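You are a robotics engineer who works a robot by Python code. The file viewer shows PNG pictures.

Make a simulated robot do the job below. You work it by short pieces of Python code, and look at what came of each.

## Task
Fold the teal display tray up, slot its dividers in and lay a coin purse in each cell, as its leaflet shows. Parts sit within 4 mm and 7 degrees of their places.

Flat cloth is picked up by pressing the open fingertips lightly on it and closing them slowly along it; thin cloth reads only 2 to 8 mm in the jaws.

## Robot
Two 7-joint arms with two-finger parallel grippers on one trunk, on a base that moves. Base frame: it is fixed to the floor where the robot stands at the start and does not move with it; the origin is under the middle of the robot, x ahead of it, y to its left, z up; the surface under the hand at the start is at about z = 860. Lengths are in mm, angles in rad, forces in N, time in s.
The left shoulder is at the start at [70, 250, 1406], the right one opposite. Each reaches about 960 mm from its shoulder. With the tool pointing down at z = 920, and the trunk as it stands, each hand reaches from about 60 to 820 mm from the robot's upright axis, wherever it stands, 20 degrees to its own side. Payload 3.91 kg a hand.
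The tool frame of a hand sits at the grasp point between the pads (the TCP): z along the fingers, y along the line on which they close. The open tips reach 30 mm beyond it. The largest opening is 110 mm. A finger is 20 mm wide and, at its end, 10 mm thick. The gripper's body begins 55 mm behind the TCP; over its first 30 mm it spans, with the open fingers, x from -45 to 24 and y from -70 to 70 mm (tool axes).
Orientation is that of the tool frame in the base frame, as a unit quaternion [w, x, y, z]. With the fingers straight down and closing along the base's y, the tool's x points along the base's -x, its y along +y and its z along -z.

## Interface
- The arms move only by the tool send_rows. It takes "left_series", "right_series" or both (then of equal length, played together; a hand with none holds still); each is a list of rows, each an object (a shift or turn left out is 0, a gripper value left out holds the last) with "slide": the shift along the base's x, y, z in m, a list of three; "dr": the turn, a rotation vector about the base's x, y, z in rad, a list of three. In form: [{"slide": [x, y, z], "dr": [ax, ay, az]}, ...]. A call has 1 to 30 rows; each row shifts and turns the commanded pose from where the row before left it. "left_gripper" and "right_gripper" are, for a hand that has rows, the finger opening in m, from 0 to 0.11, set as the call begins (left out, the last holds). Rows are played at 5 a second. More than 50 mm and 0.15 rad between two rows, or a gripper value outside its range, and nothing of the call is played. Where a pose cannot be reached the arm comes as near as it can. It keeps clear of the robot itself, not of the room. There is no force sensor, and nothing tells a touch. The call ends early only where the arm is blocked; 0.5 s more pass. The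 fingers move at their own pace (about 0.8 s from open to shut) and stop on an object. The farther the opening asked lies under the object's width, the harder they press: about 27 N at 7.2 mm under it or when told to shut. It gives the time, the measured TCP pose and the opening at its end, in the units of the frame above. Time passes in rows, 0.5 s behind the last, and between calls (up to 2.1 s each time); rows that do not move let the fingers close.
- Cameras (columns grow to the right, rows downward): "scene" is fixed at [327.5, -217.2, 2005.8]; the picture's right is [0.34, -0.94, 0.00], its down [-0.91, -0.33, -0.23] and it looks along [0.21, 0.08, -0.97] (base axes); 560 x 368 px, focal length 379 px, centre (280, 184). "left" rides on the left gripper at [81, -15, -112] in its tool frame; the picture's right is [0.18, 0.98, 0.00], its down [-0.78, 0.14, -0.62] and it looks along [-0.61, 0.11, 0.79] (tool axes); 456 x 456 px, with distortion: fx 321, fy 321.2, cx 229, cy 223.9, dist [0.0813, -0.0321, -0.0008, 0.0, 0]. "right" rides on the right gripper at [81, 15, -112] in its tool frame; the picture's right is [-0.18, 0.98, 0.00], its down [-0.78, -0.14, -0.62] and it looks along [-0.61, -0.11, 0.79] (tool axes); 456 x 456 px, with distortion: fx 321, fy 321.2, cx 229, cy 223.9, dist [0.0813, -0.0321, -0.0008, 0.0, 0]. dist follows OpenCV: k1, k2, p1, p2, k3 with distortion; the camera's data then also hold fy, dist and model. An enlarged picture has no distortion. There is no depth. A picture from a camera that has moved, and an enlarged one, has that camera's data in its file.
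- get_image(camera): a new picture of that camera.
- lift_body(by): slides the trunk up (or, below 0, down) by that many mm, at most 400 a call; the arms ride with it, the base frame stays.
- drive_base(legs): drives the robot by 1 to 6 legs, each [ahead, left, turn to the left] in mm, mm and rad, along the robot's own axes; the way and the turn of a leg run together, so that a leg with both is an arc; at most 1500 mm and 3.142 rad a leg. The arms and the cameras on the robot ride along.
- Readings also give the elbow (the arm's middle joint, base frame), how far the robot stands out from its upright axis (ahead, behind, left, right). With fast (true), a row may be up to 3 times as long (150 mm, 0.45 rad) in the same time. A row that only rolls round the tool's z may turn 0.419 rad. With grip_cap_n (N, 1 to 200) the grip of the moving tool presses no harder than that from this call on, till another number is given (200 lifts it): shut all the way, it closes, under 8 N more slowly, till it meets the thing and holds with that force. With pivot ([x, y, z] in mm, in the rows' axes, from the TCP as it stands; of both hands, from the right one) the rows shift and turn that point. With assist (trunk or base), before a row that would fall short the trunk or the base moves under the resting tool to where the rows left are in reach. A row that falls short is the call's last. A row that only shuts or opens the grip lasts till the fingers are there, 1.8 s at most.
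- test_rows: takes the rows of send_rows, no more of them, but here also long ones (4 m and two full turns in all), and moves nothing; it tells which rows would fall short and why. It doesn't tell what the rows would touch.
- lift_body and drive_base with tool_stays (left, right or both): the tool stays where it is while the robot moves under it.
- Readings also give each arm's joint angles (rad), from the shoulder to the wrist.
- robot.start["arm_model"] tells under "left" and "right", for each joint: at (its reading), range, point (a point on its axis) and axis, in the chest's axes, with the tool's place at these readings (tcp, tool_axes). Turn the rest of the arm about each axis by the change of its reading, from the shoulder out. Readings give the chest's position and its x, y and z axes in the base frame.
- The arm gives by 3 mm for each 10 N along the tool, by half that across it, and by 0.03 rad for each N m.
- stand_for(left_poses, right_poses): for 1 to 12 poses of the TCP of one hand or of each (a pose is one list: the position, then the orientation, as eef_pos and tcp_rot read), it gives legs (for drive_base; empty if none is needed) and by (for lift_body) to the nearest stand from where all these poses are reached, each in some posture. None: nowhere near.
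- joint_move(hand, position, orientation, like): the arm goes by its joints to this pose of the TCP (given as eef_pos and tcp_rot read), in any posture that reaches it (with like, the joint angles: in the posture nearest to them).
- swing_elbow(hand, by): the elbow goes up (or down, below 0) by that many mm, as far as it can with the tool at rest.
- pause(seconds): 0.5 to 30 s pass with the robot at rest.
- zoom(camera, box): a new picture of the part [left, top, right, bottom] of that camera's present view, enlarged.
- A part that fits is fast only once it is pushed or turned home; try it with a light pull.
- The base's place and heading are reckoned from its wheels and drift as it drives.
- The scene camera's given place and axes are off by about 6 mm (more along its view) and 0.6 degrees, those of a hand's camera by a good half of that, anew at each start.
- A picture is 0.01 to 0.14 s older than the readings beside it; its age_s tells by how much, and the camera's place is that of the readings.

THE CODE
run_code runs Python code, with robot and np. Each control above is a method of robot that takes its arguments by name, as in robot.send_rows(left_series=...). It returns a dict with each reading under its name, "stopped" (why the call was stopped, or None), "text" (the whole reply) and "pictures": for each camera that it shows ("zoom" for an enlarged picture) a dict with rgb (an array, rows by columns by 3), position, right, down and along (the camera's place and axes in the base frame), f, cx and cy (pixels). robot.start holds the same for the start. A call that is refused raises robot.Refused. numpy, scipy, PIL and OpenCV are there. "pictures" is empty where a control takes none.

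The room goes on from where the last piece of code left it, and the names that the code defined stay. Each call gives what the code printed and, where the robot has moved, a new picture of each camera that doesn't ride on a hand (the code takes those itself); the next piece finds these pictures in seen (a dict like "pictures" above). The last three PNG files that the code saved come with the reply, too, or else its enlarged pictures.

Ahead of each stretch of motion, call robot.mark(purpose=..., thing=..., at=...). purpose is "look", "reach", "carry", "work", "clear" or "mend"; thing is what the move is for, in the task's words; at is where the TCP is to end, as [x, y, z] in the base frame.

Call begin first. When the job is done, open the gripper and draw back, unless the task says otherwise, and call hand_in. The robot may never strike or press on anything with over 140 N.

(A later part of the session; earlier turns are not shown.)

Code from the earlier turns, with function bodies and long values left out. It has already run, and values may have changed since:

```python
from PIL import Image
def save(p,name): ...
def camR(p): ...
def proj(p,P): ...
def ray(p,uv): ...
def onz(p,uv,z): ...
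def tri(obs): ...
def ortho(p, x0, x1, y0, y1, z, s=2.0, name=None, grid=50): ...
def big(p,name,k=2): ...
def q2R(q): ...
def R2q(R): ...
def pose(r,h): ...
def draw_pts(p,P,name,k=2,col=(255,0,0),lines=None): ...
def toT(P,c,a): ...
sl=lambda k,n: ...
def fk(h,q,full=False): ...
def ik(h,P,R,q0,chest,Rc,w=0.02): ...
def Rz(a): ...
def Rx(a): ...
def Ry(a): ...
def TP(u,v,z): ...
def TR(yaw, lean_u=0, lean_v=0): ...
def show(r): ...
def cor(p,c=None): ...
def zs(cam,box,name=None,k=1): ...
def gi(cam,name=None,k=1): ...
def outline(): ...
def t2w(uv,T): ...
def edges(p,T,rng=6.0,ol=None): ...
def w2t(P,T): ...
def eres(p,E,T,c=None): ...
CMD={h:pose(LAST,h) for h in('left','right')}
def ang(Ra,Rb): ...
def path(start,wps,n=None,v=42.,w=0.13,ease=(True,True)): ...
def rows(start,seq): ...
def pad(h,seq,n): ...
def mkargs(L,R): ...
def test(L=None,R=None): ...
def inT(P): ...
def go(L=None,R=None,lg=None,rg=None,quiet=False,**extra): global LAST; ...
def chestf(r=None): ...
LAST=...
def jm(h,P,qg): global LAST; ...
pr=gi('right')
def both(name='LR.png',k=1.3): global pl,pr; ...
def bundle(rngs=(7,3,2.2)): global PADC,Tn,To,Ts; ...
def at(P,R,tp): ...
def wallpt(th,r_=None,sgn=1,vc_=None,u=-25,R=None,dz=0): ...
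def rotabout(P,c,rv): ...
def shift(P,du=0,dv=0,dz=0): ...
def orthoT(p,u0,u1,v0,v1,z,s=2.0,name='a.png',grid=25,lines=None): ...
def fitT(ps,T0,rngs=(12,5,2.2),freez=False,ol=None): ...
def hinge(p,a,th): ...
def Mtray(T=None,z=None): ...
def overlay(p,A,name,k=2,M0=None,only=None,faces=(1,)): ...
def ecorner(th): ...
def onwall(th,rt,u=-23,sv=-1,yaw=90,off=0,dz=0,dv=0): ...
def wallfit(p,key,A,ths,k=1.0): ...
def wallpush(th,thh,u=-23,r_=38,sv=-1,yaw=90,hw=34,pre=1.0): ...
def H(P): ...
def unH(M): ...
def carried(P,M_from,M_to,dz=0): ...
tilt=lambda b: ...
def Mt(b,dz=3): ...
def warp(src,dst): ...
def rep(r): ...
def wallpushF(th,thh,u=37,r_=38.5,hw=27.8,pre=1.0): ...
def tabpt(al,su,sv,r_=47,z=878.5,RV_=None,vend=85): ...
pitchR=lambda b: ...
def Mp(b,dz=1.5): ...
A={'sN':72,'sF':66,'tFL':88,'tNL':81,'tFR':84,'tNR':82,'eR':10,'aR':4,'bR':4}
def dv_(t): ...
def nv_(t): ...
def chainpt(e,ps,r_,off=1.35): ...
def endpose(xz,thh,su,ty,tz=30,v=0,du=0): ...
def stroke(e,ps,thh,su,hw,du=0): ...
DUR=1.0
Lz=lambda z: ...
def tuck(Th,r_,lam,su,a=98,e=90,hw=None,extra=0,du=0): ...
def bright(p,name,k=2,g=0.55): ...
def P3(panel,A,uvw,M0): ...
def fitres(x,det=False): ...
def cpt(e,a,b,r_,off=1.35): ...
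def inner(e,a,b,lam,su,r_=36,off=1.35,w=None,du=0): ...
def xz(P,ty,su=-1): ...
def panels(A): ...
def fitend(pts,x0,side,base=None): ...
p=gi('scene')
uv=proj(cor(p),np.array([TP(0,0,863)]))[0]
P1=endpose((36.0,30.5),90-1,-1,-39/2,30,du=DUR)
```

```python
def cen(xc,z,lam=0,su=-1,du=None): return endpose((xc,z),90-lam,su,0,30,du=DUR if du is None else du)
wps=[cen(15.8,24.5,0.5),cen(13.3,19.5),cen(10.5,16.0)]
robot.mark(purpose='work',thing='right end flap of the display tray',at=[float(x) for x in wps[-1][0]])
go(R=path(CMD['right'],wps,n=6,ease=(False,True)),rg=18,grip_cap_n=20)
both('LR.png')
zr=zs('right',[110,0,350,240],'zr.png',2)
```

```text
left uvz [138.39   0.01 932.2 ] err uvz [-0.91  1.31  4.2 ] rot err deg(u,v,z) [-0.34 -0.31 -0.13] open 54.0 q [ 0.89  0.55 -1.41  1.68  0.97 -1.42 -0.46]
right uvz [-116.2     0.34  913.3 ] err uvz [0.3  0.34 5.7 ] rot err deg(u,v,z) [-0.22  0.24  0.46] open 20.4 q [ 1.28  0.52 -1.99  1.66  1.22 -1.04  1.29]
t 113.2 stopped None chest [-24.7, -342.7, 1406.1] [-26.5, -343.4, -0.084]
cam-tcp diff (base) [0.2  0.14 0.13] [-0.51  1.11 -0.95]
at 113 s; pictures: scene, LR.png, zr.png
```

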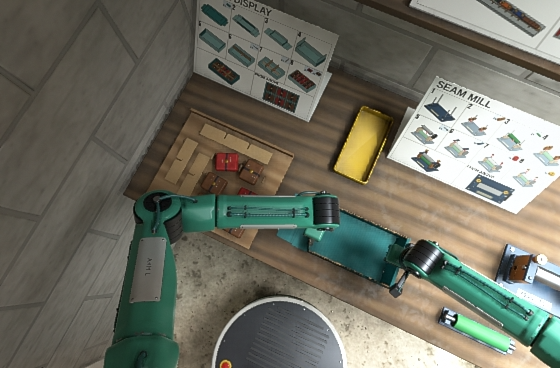

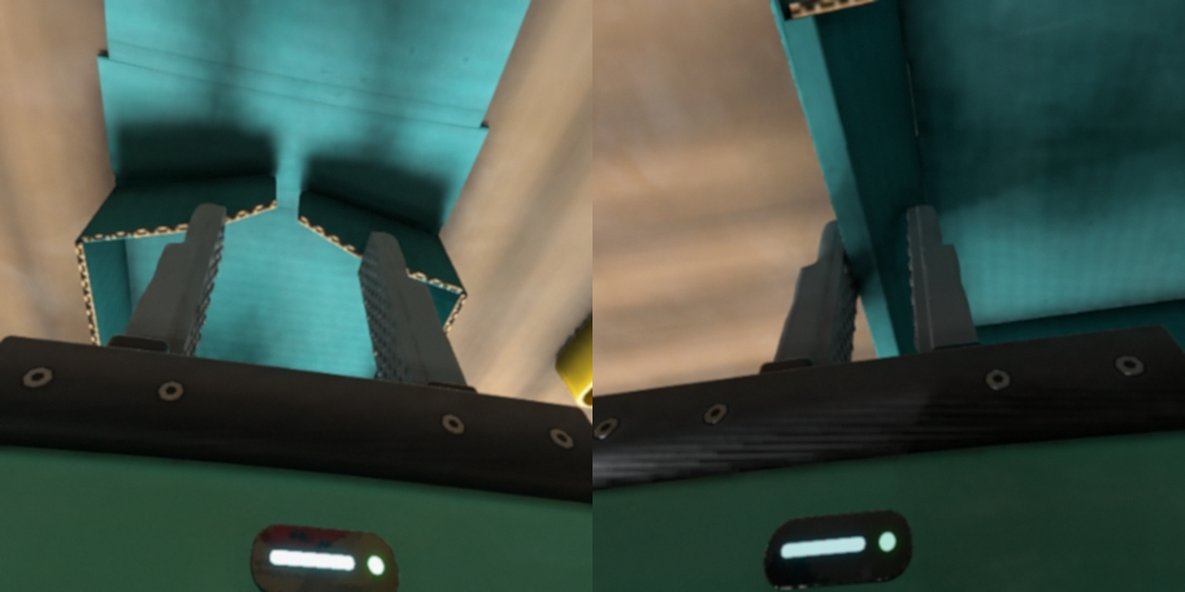

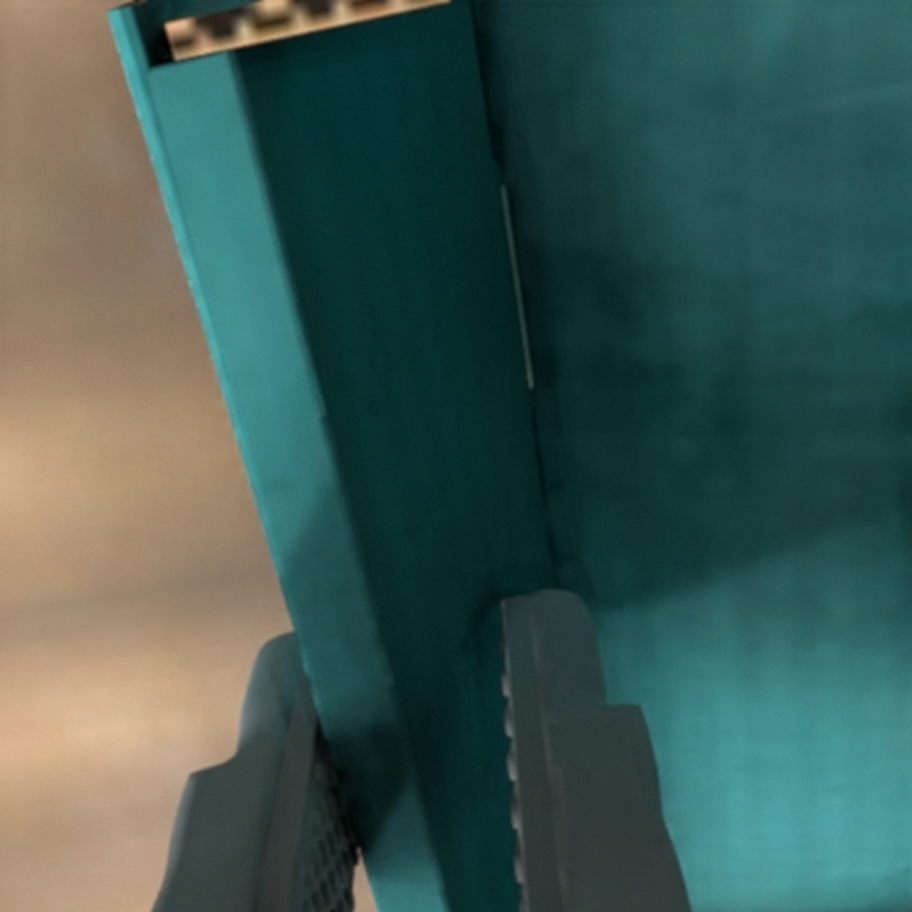

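```python
wps=[cen(8.0,21.5),cen(4.5,23.0)]
robot.mark(purpose='work',thing='right end flap of the display tray',at=[float(x) for x in wps[-1][0]])
go(R=path(CMD['right'],wps,n=4,ease=(False,True)),rg=0,grip_cap_n=200)
both('LR.png')
zr=zs('right',[110,0,350,240],'zr.png',2)
```

```text
left uvz [138.59  -0.01 932.2 ] err uvz [-0.71  1.29  4.2 ] rot err deg(u,v,z) [-0.34 -0.31 -0.06] open 54.1 q [ 0.89  0.55 -1.41  1.68  0.97 -1.42 -0.46]
right uvz [-119.57   -0.23  916.2 ] err uvz [ 2.93 -0.23  1.6 ] rot err deg(u,v,z) [-0.28  1.28  0.35] open 17.8 q [ 1.28  0.54 -2.    1.67  1.23 -1.02  1.28]
t 114.3 stopped None chest [-22.7, -343.4, 1407.3] [-26.5, -343.3, -0.084]
cam-tcp diff (base) [0.52 0.35 0.13] [ 0.16 -0.45 -0.8 ]
at 114 s; pictures: scene, LR.png, zr.png
```

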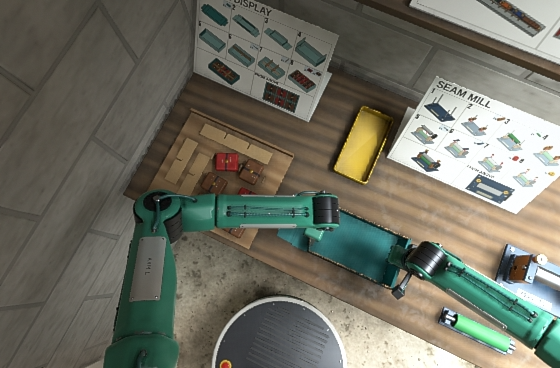

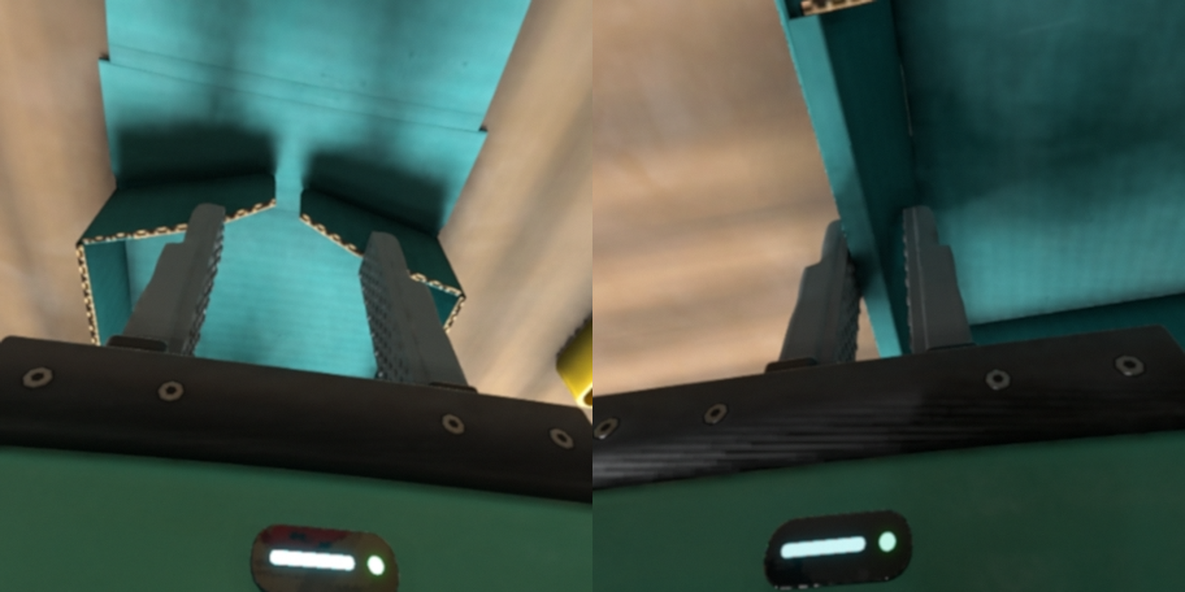

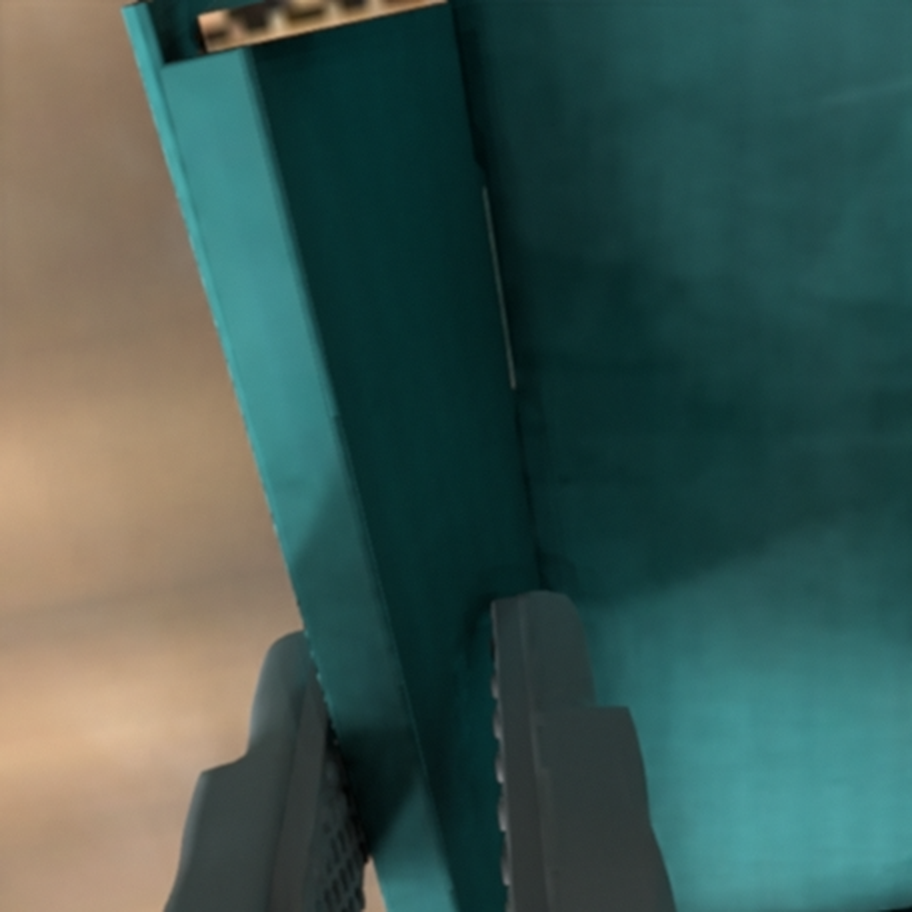

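```python
DUR=1.5
def inn(x,z,lam,w,su=-1,du=None): return endpose((x,z),90-lam,su,-w/2,30,du=DUR if du is None else du)
wps=[inn(25.3,18.5,-8,35),inn(24.5,10.5,-15,35)]
for P in wps: print(xz(P,17.5),xz(P,-17.5),xz(P,-27.5))
Rw=path(CMD['right'],wps,n=5)
test(R=Rw)
robot.mark(purpose='work',thing='right end flap of the display tray',at=[float(x) for x in wps[-1][0]])
go(R=Rw,rg=35)
both('LR.png')
zr=zs('right',[110,0,350,240],'zr.png',2)
```

```text
[-7.86 23.37] [26.8 18.5] [36.7  17.11]
[-7.81 19.56] [26.  10.5] [35.66  7.91]
5 rows: every row is in reach
left uvz [138.49  -0.   932.2 ] err uvz [-0.81  1.3   4.2 ] rot err deg(u,v,z) [-0.34 -0.31 -0.06] open 54.4 q [ 0.89  0.55 -1.41  1.68  0.97 -1.42 -0.46]
right uvz [-111.13   -0.26  906.5 ] err uvz [ 0.01 -0.26  0.89] rot err deg(u,v,z) [ 0.07  0.15 -0.06] open 35.3 q [ 1.3   0.37 -2.06  1.58  1.21 -1.26  1.4 ]
t 115.6 stopped None chest [-23.0, -343.7, 1407.2] [-26.5, -343.4, -0.086]
cam-tcp diff (base) [0.42 0.15 0.13] [-0.1   0.11 -0.31]
at 116 s; pictures: scene, LR.png, zr.png
```

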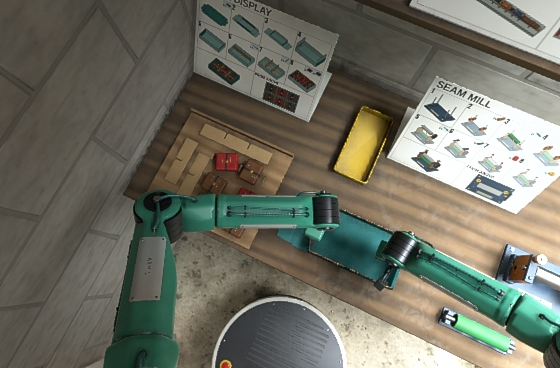

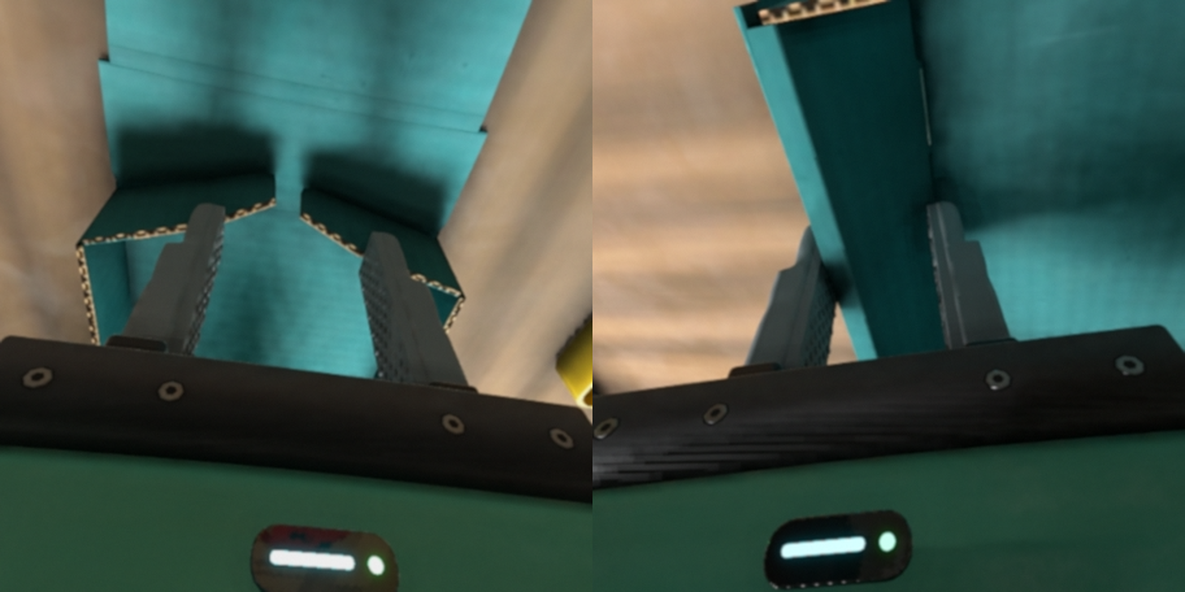

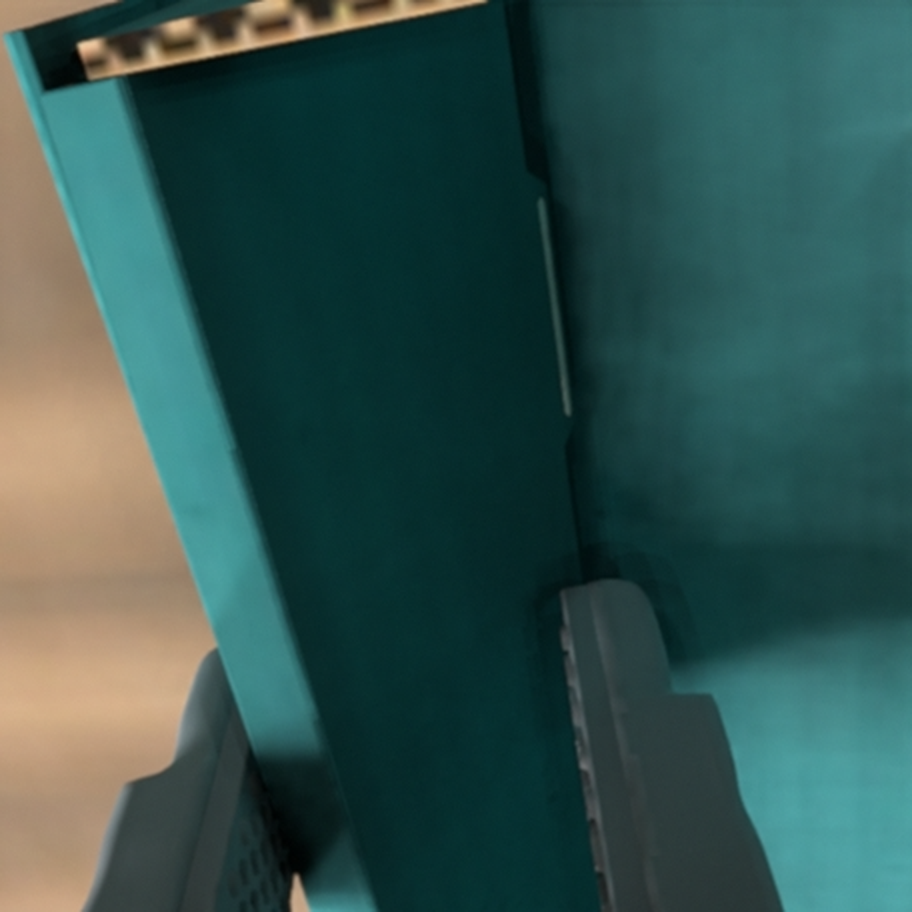

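```python
P=shift(CMD['right'],du=-8.3,dz=2.1)
robot.mark(purpose='work',thing='right end flap of the display tray',at=[float(x) for x in P[0]])
go(R=[shift(CMD['right'],du=-5,dz=1.3),shift(CMD['right'],du=-7.5,dz=1.9),P,P],rg=0)
both('LR.png')
zr=zs('right',[110,0,350,240],'zr.png',2)
```

```text
left uvz [139.04   0.45 932.2 ] err uvz [-0.26  1.75  4.2 ] rot err deg(u,v,z) [-0.41 -0.06  0.03] open 53.7 q [ 0.89  0.55 -1.41  1.68  0.97 -1.42 -0.46]
right uvz [-120.36   -0.05  908.8 ] err uvz [-0.92 -0.05  1.09] rot err deg(u,v,z) [0.03 0.73 0.3 ] open 15.2 q [ 1.3   0.4  -2.06  1.59  1.2  -1.25  1.38]
t 116.9 stopped None chest [-22.7, -342.9, 1407.3] [-26.5, -343.5, -0.086]
cam-tcp diff (base) [1.42 0.73 0.9 ] [ 0.19  1.14 -0.29]
at 117 s; pictures: scene, LR.png, zr.png
```

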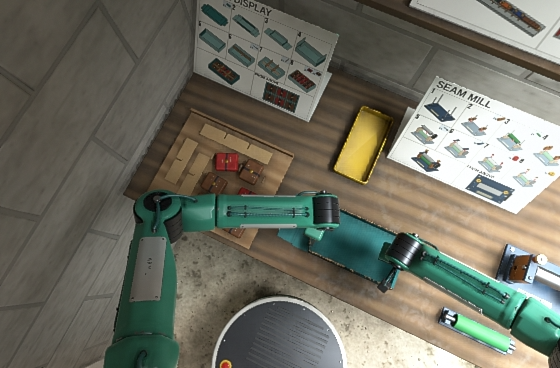

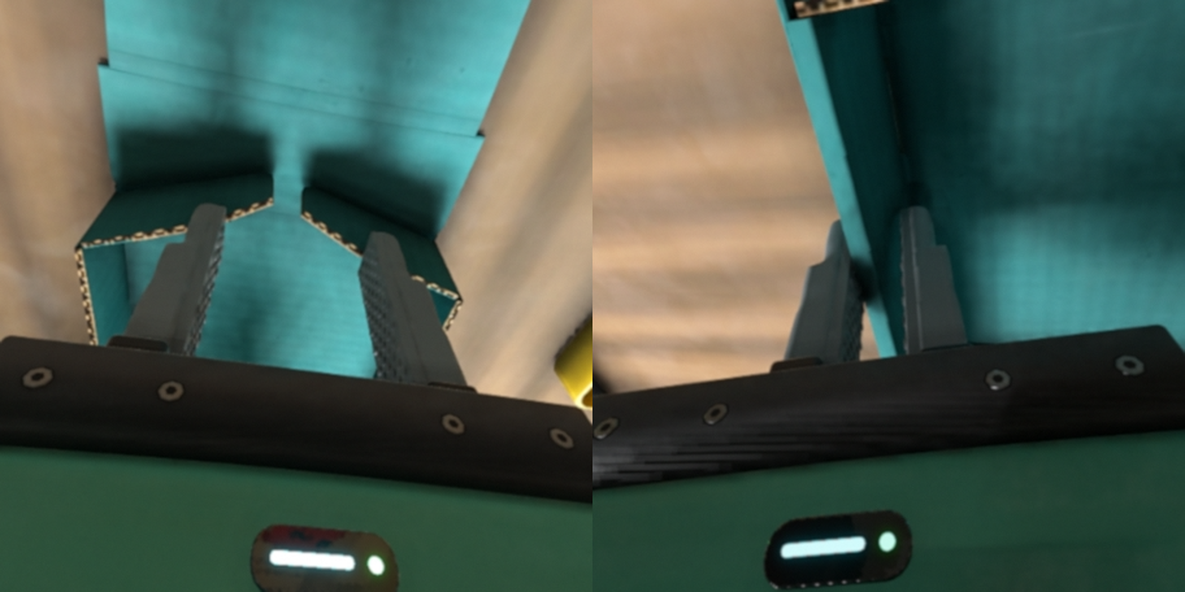

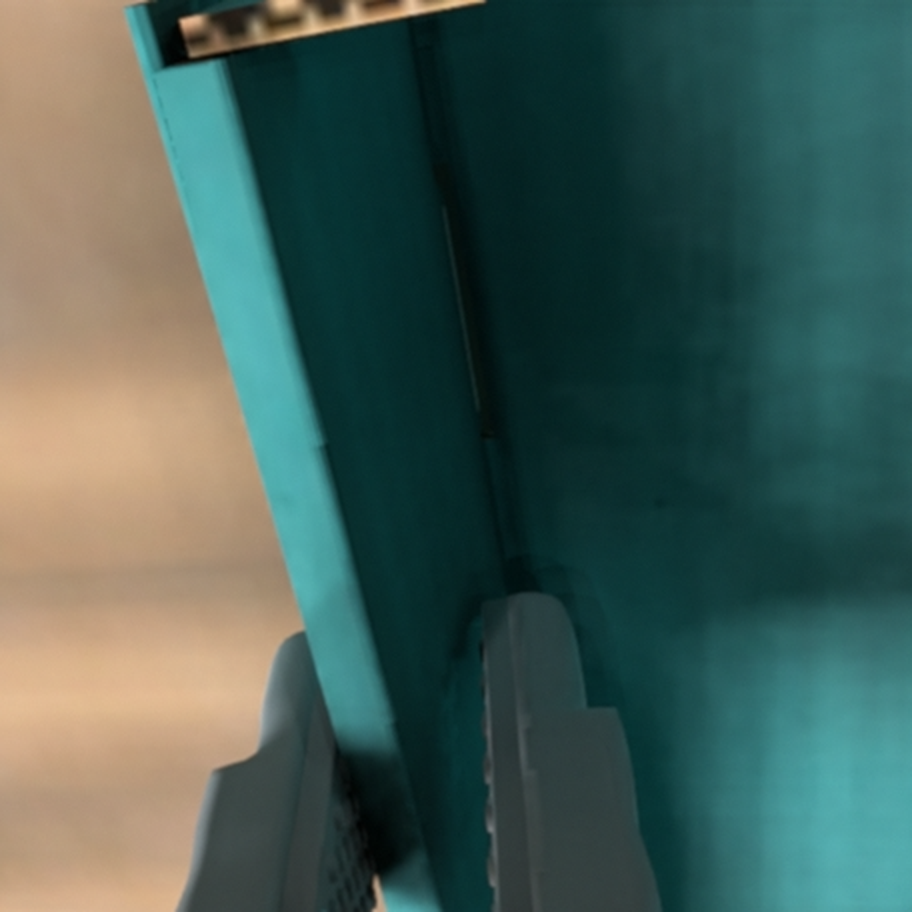

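```python
zr=zs('right',[190,0,290,170])
a=np.asarray(zr['rgb']).astype(float); print(a.shape)
im=np.clip((a/90)**0.7*255,0,255).astype(np.uint8)
Image.fromarray(im).resize((a.shape[1]*2,a.shape[0]*2),Image.LANCZOS).save('zb.png')
Pm=pose(LAST,'right'); print(xz(Pm,7.6),xz(Pm,-7.6))
```

```text
(456, 456, 3)
[-7.11 20.  ] [ 7.62 16.25]
at 117 s; pictures: zb.png
```

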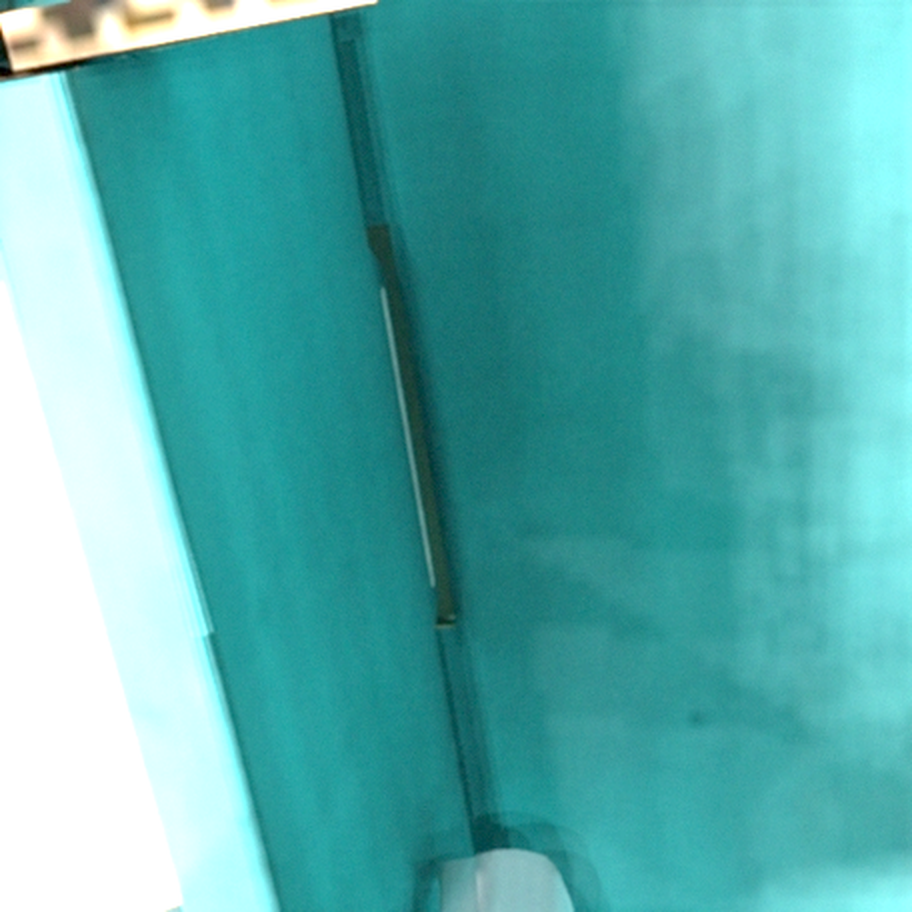

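```python
C=CMD['right']
P=(C[0]+C[1]@np.array([0,0,8.0]),C[1])
robot.mark(purpose='work',thing='right end flap of the display tray',at=[float(x) for x in P[0]])
go(R=path(C,[P],n=4),rg=0,grip_cap_n=11)
both('LR.png')
def zb(cam,box,name='zb.png',g=90,k=2):
    zr=zs(cam,box); a=np.asarray(zr['rgb']).astype(float)
    im=np.clip((a/g)**0.7*255,0,255).astype(np.uint8)
    Image.fromarray(im).resize((int(a.shape[1]*k),int(a.shape[0]*k)),Image.LANCZOS).save(name); return zr
zr=zb('right',[150,0,320,170],g=120)
Pm=pose(LAST,'right'); print(xz(Pm,7.6),xz(Pm,-7.6))
```

```text
left uvz [139.14   0.44 932.2 ] err uvz [-0.16  1.74  4.2 ] rot err deg(u,v,z) [-0.42 -0.22  0.03] open 53.7 q [ 0.89  0.55 -1.41  1.67  0.97 -1.42 -0.46]
right uvz [-119.1    -1.58  907.4 ] err uvz [ 2.41 -1.58  7.42] rot err deg(u,v,z) [-0.22  0.29  0.33] open 16.3 q [ 1.31  0.39 -2.07  1.58  1.21 -1.24  1.39]
t 118.3 stopped None chest [-23.9, -341.9, 1407.6] [-26.5, -343.4, -0.084]
cam-tcp diff (base) [1.2  0.51 1.03] [ 1.2  -0.96  0.99]
[-6.07 18.71] [ 8.63 14.85]
at 118 s; pictures: scene, LR.png, zb.png
```

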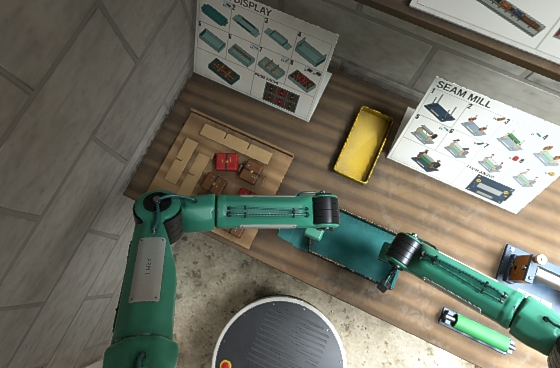

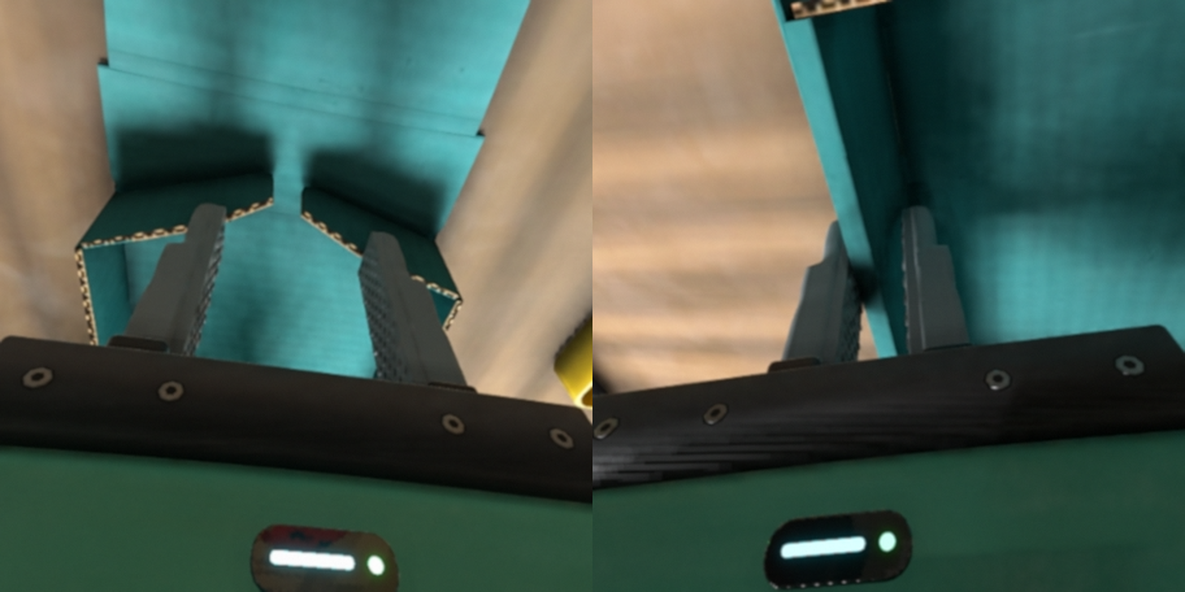

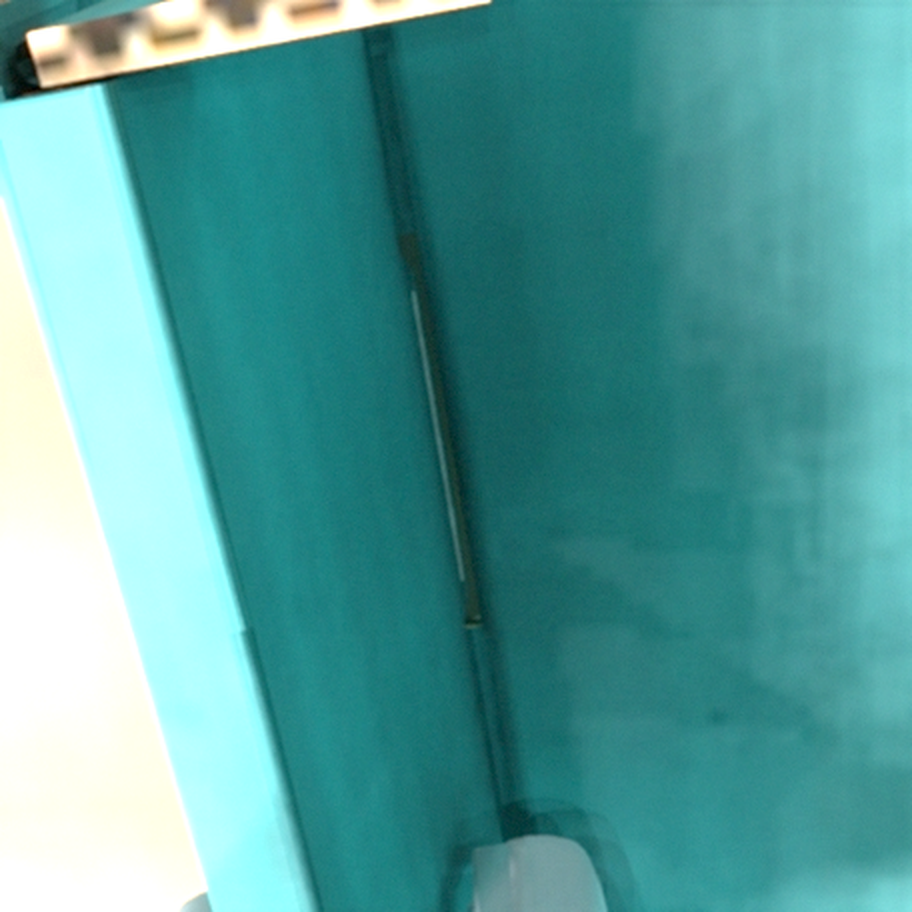

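```python
P=inn(14,17,-15,27)
robot.mark(purpose='clear',thing='right end flap of the display tray',at=[float(x) for x in P[0]])
go(R=path(CMD['right'],[P],n=3),rg=27,grip_cap_n=200)
both('LR.png')
zr=zb('right',[150,0,320,170],g=120)
```

```text
left uvz [140.04   0.45 933.  ] err uvz [0.74 1.75 5.  ] rot err deg(u,v,z) [-0.17 -0.15  0.03] open 53.7 q [ 0.89  0.55 -1.41  1.68  0.97 -1.42 -0.46]
right uvz [-117.84   -1.    910.8 ] err uvz [-0.06 -1.   -0.27] rot err deg(u,v,z) [0.24 0.15 0.39] open 27.1 q [ 1.31  0.38 -2.07  1.59  1.22 -1.25  1.39]
t 119.2 stopped None chest [-22.2, -341.8, 1408.4] [-26.5, -343.4, -0.084]
cam-tcp diff (base) [ 0.84 -0.21  0.06] [ 2.08  1.04 -0.76]
at 119 s; pictures: scene, LR.png, zb.png
```

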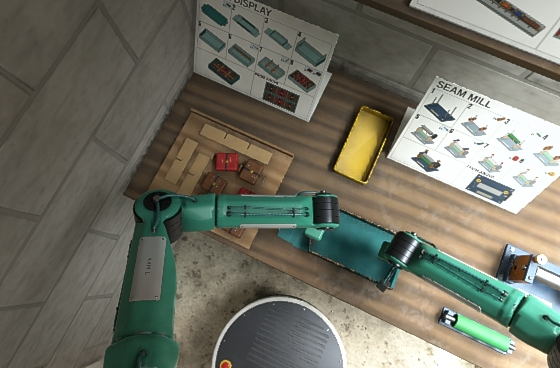

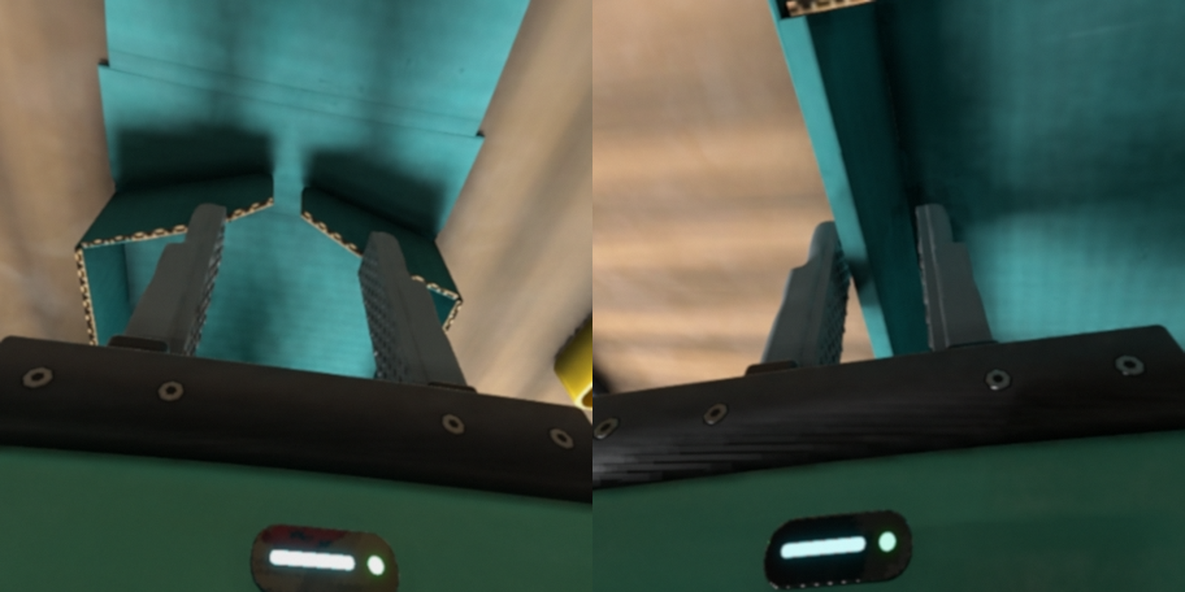

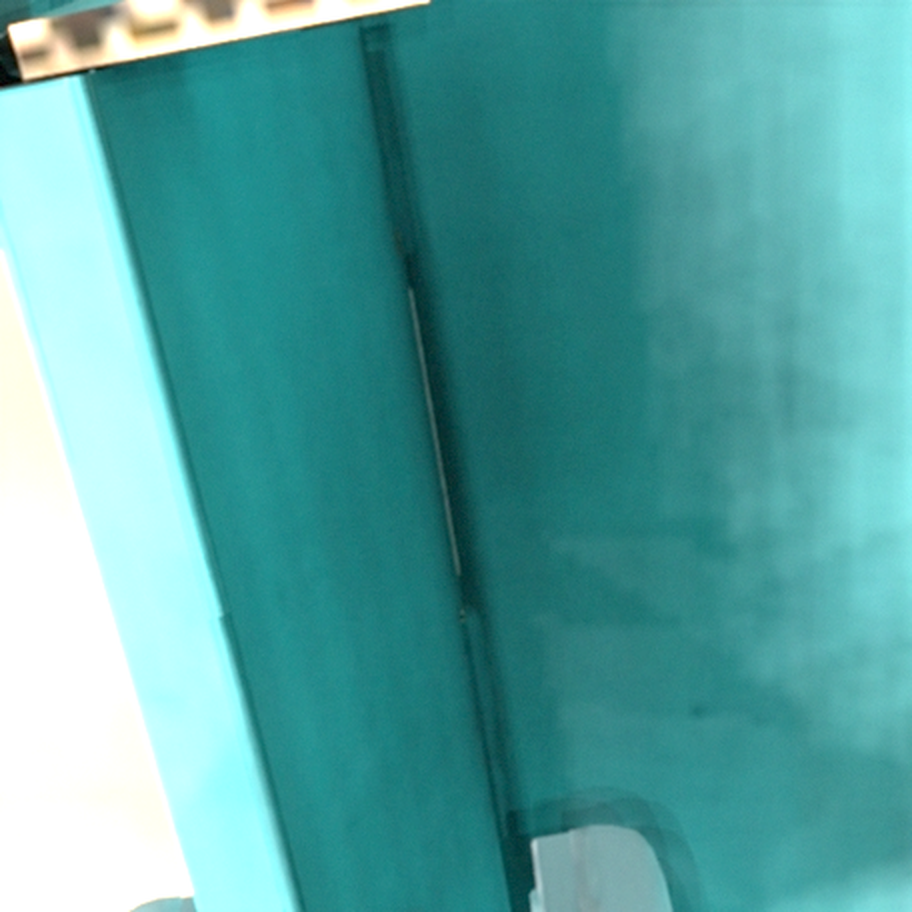

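```python
z1=zs('right',[135,0,211,76],'z1.png',2)
z2=zb('right',[200,30,290,130],'z2.png',g=70)
q=cor(z1); print(inT(q['position']))
```

```text
[ -74.76  -79.11 1014.12]
at 119 s; pictures: z1.png, z2.png
```

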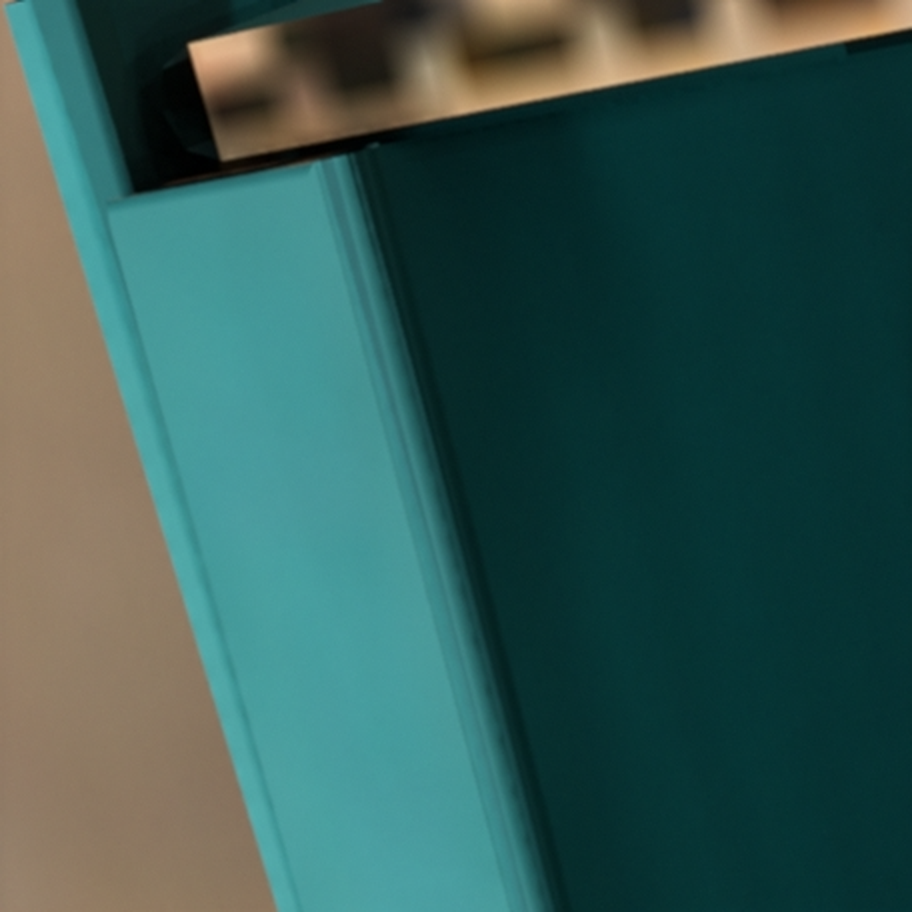

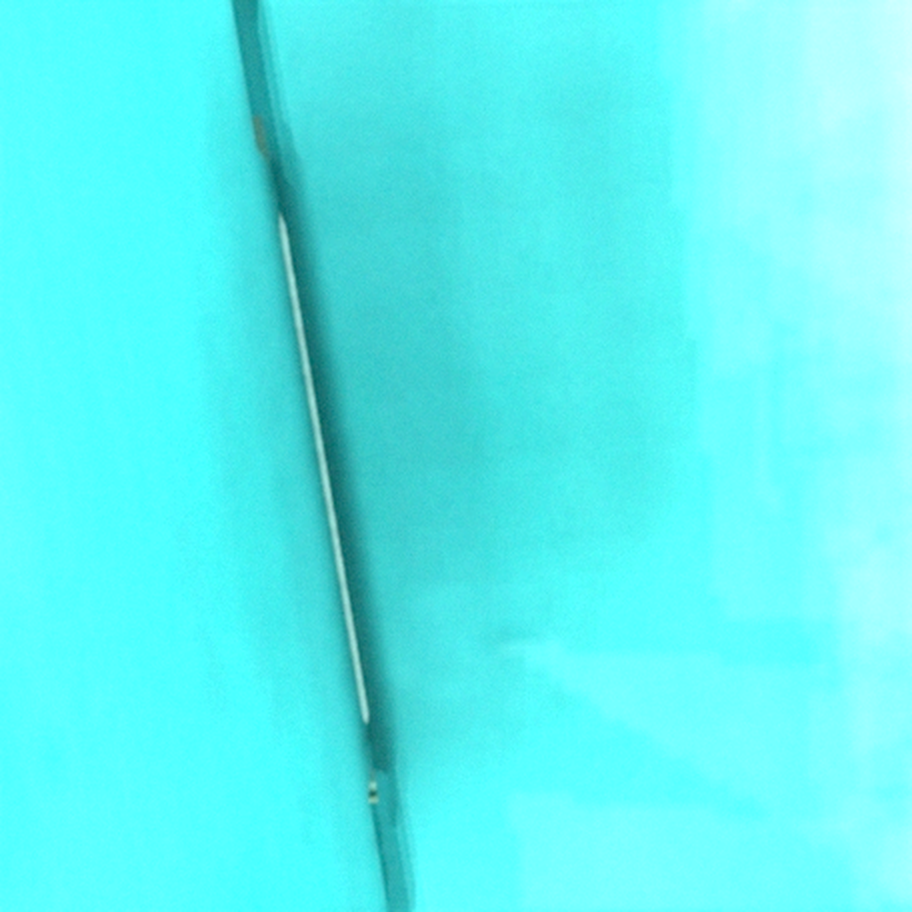

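```python
def outr(x,z,lam,w,su=-1,du=None): return endpose((x,z),90-lam,su,w/2,30,du=DUR if du is None else du)
wps=[outr(-6.5,45,-15,27),outr(-2.5,55,-15,27),outr(5,57.5,-15,27),outr(9.8,53.5,-15,27)]
Rw=path(CMD['right'],wps,v=22)
Rw+=path(Rw[-1],[outr(9.5,41.5,-15,27)],n=3)
robot.mark(purpose='work',thing='right end flap of the display tray',at=[float(x) for x in Rw[-1][0]])
go(R=Rw)
both('LR.png')
Pm=pose(LAST,'right'); print(xz(Pm,13.5))
z2=zb('right',[110,40,330,260],'z2.png',g=130)
```

```text
left uvz [139.94   0.46 933.1 ] err uvz [0.64 1.76 5.1 ] rot err deg(u,v,z) [-0.42 -0.22  0.03] open 53.7 q [ 0.89  0.55 -1.41  1.67  0.97 -1.42 -0.46]
right uvz [-94.42   0.11 933.9 ] err uvz [1.78 0.11 5.32] rot err deg(u,v,z) [-0.03 -0.53  0.3 ] open 28.2 q [ 1.33  0.35 -2.03  1.6   1.24 -1.31  1.41]
t 121.0 stopped None chest [-23.4, -342.3, 1407.4] [-26.5, -343.4, -0.084]
cam-tcp diff (base) [ 1.1  -0.19  0.13] [-0.21  1.14 -2.15]
[12.55 47.01]
at 121 s; pictures: scene, LR.png, z2.png
```

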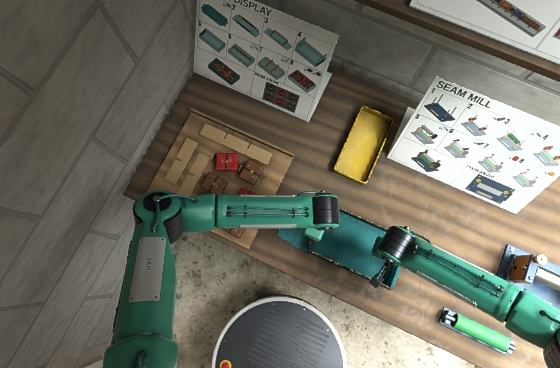

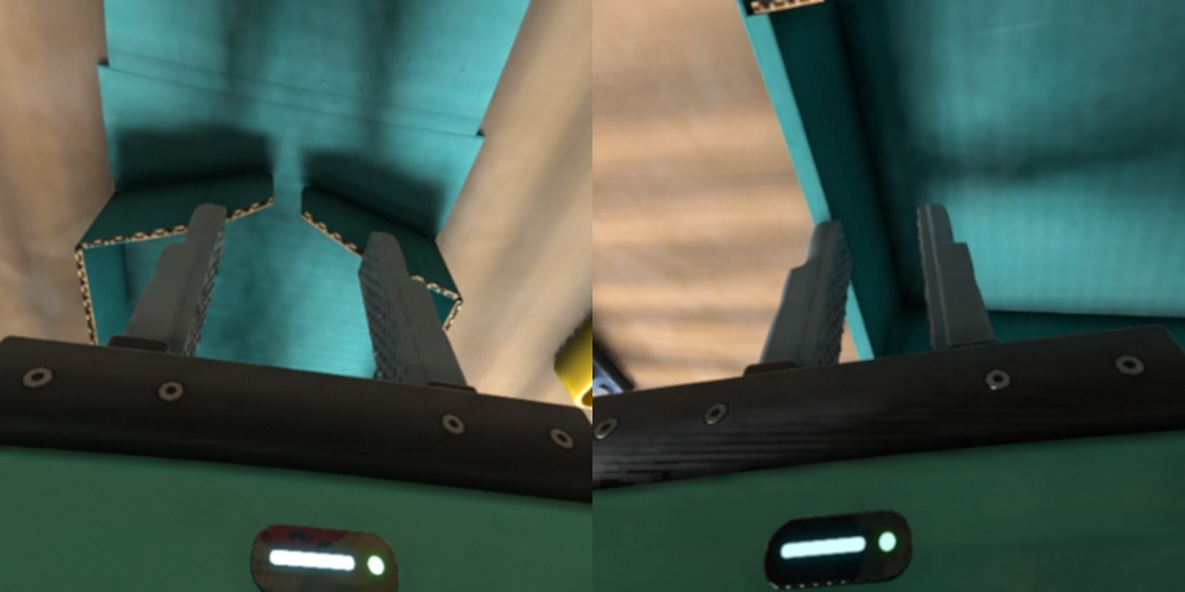

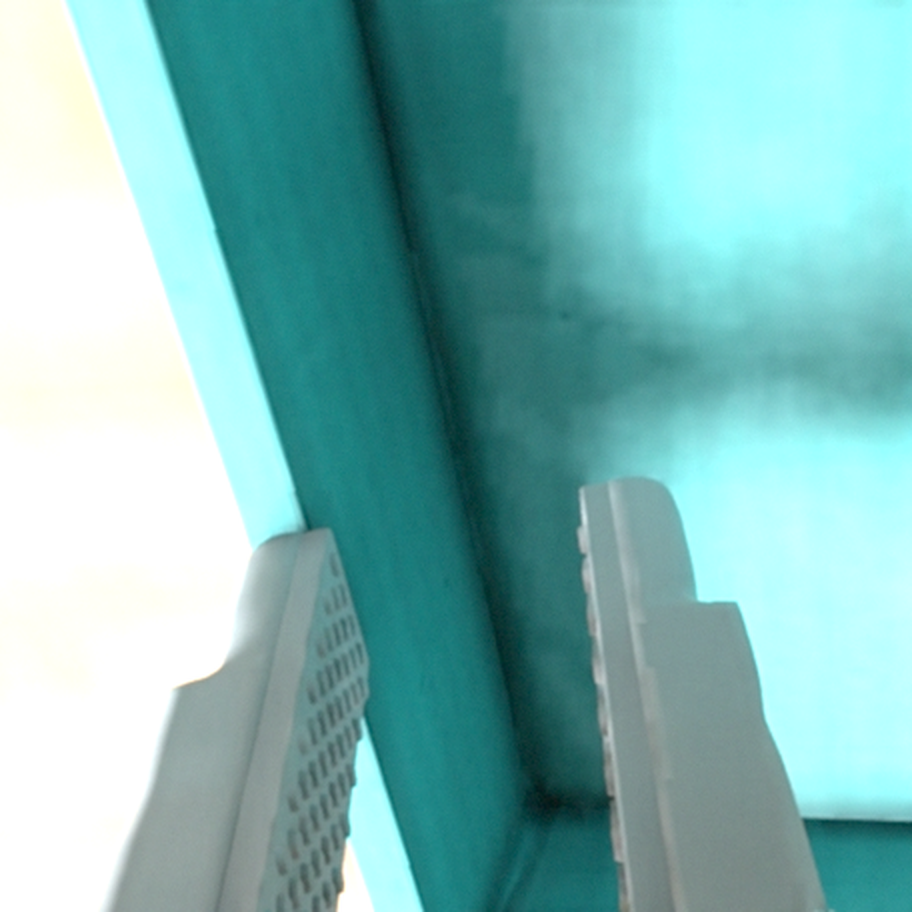

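```python
# finger profile from the picture
Pm=pose(LAST,'right'); q=cor(z2)
for px in [(740,603),(695,600),(640,478),(582,488),(765,720),(810,850),(175,687)]:
    d=ray(q,np.array(px)/2); d=d[0] if d.ndim>1 else d
    o=Pm[1].T@(q['position']-Pm[0]); dd=Pm[1].T@d; t=(10-o[0])/dd[0]; print(px,o+t*dd)
RW=TR(90,-25)
PW=at(TP(-25,-76,876),RW,[0,0,30])
C=CMD['right']
wps=[shift(C,dz=24),(TP(-70,-38,962),TR(45,-5)),(PW[0]-RW[:,2]*50,RW),(PW[0]-RW[:,2]*25,RW),PW]
Rw=path(C,wps)
print(inT(PW[0])); test(R=Rw)
```

```text
(740, 603) [10.   27.46  1.92]
(695, 600) [10.   23.35  3.72]
(640, 478) [10.   20.44 31.34]
(582, 488) [10.   13.76 31.29]
(765, 720) [ 10.    26.79 -16.95]
(810, 850) [ 10.    27.45 -33.65]
(175, 687) [ 10.   -29.43   2.83]
[-37.68 -76.   903.19]
17 rows: every row is in reach
at 121 s; pictures: scene
```

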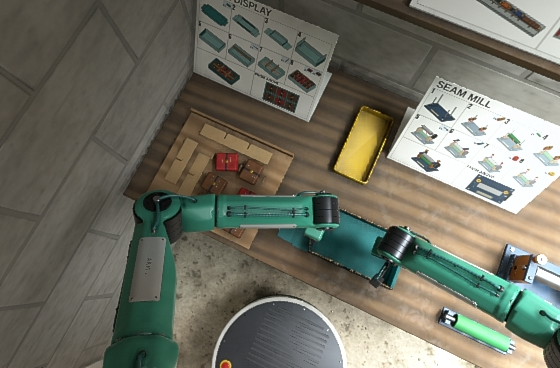

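```python
robot.mark(purpose='reach',thing='near long wall of the display tray',at=[float(x) for x in PW[0]])
go(R=Rw)
both('LR.png')
A.update(eR=90,aR=92,bR=86)
im=overlay(pr,A,'ov.png',2,only=['sN','base','sF'],faces=(-1,1))
zsn=zs('scene',[uv[0]-75,uv[1]-50,uv[0]+75,uv[1]+50],'sz.png',1.5)
```

```text
left uvz [139.75   0.48 933.  ] err uvz [0.45 1.78 5.  ] rot err deg(u,v,z) [-0.41 -0.06  0.03] open 53.6 q [ 0.89  0.55 -1.41  1.68  0.97 -1.42 -0.46]
right uvz [-37.5  -76.03 903.1 ] err uvz [ 0.18 -0.03 -0.09] rot err deg(u,v,z) [0.16 0.25 0.09] open 27.3 q [ 1.28  0.52 -2.15  1.81  1.11 -0.53 -0.07]
t 125.1 stopped None chest [-22.2, -342.9, 1405.3] [-26.5, -343.4, -0.084]
cam-tcp diff (base) [ 1.22 -0.07 -0.  ] [ 0.5   1.65 -1.58]
at 125 s; pictures: scene, LR.png, ov.png, sz.png
```

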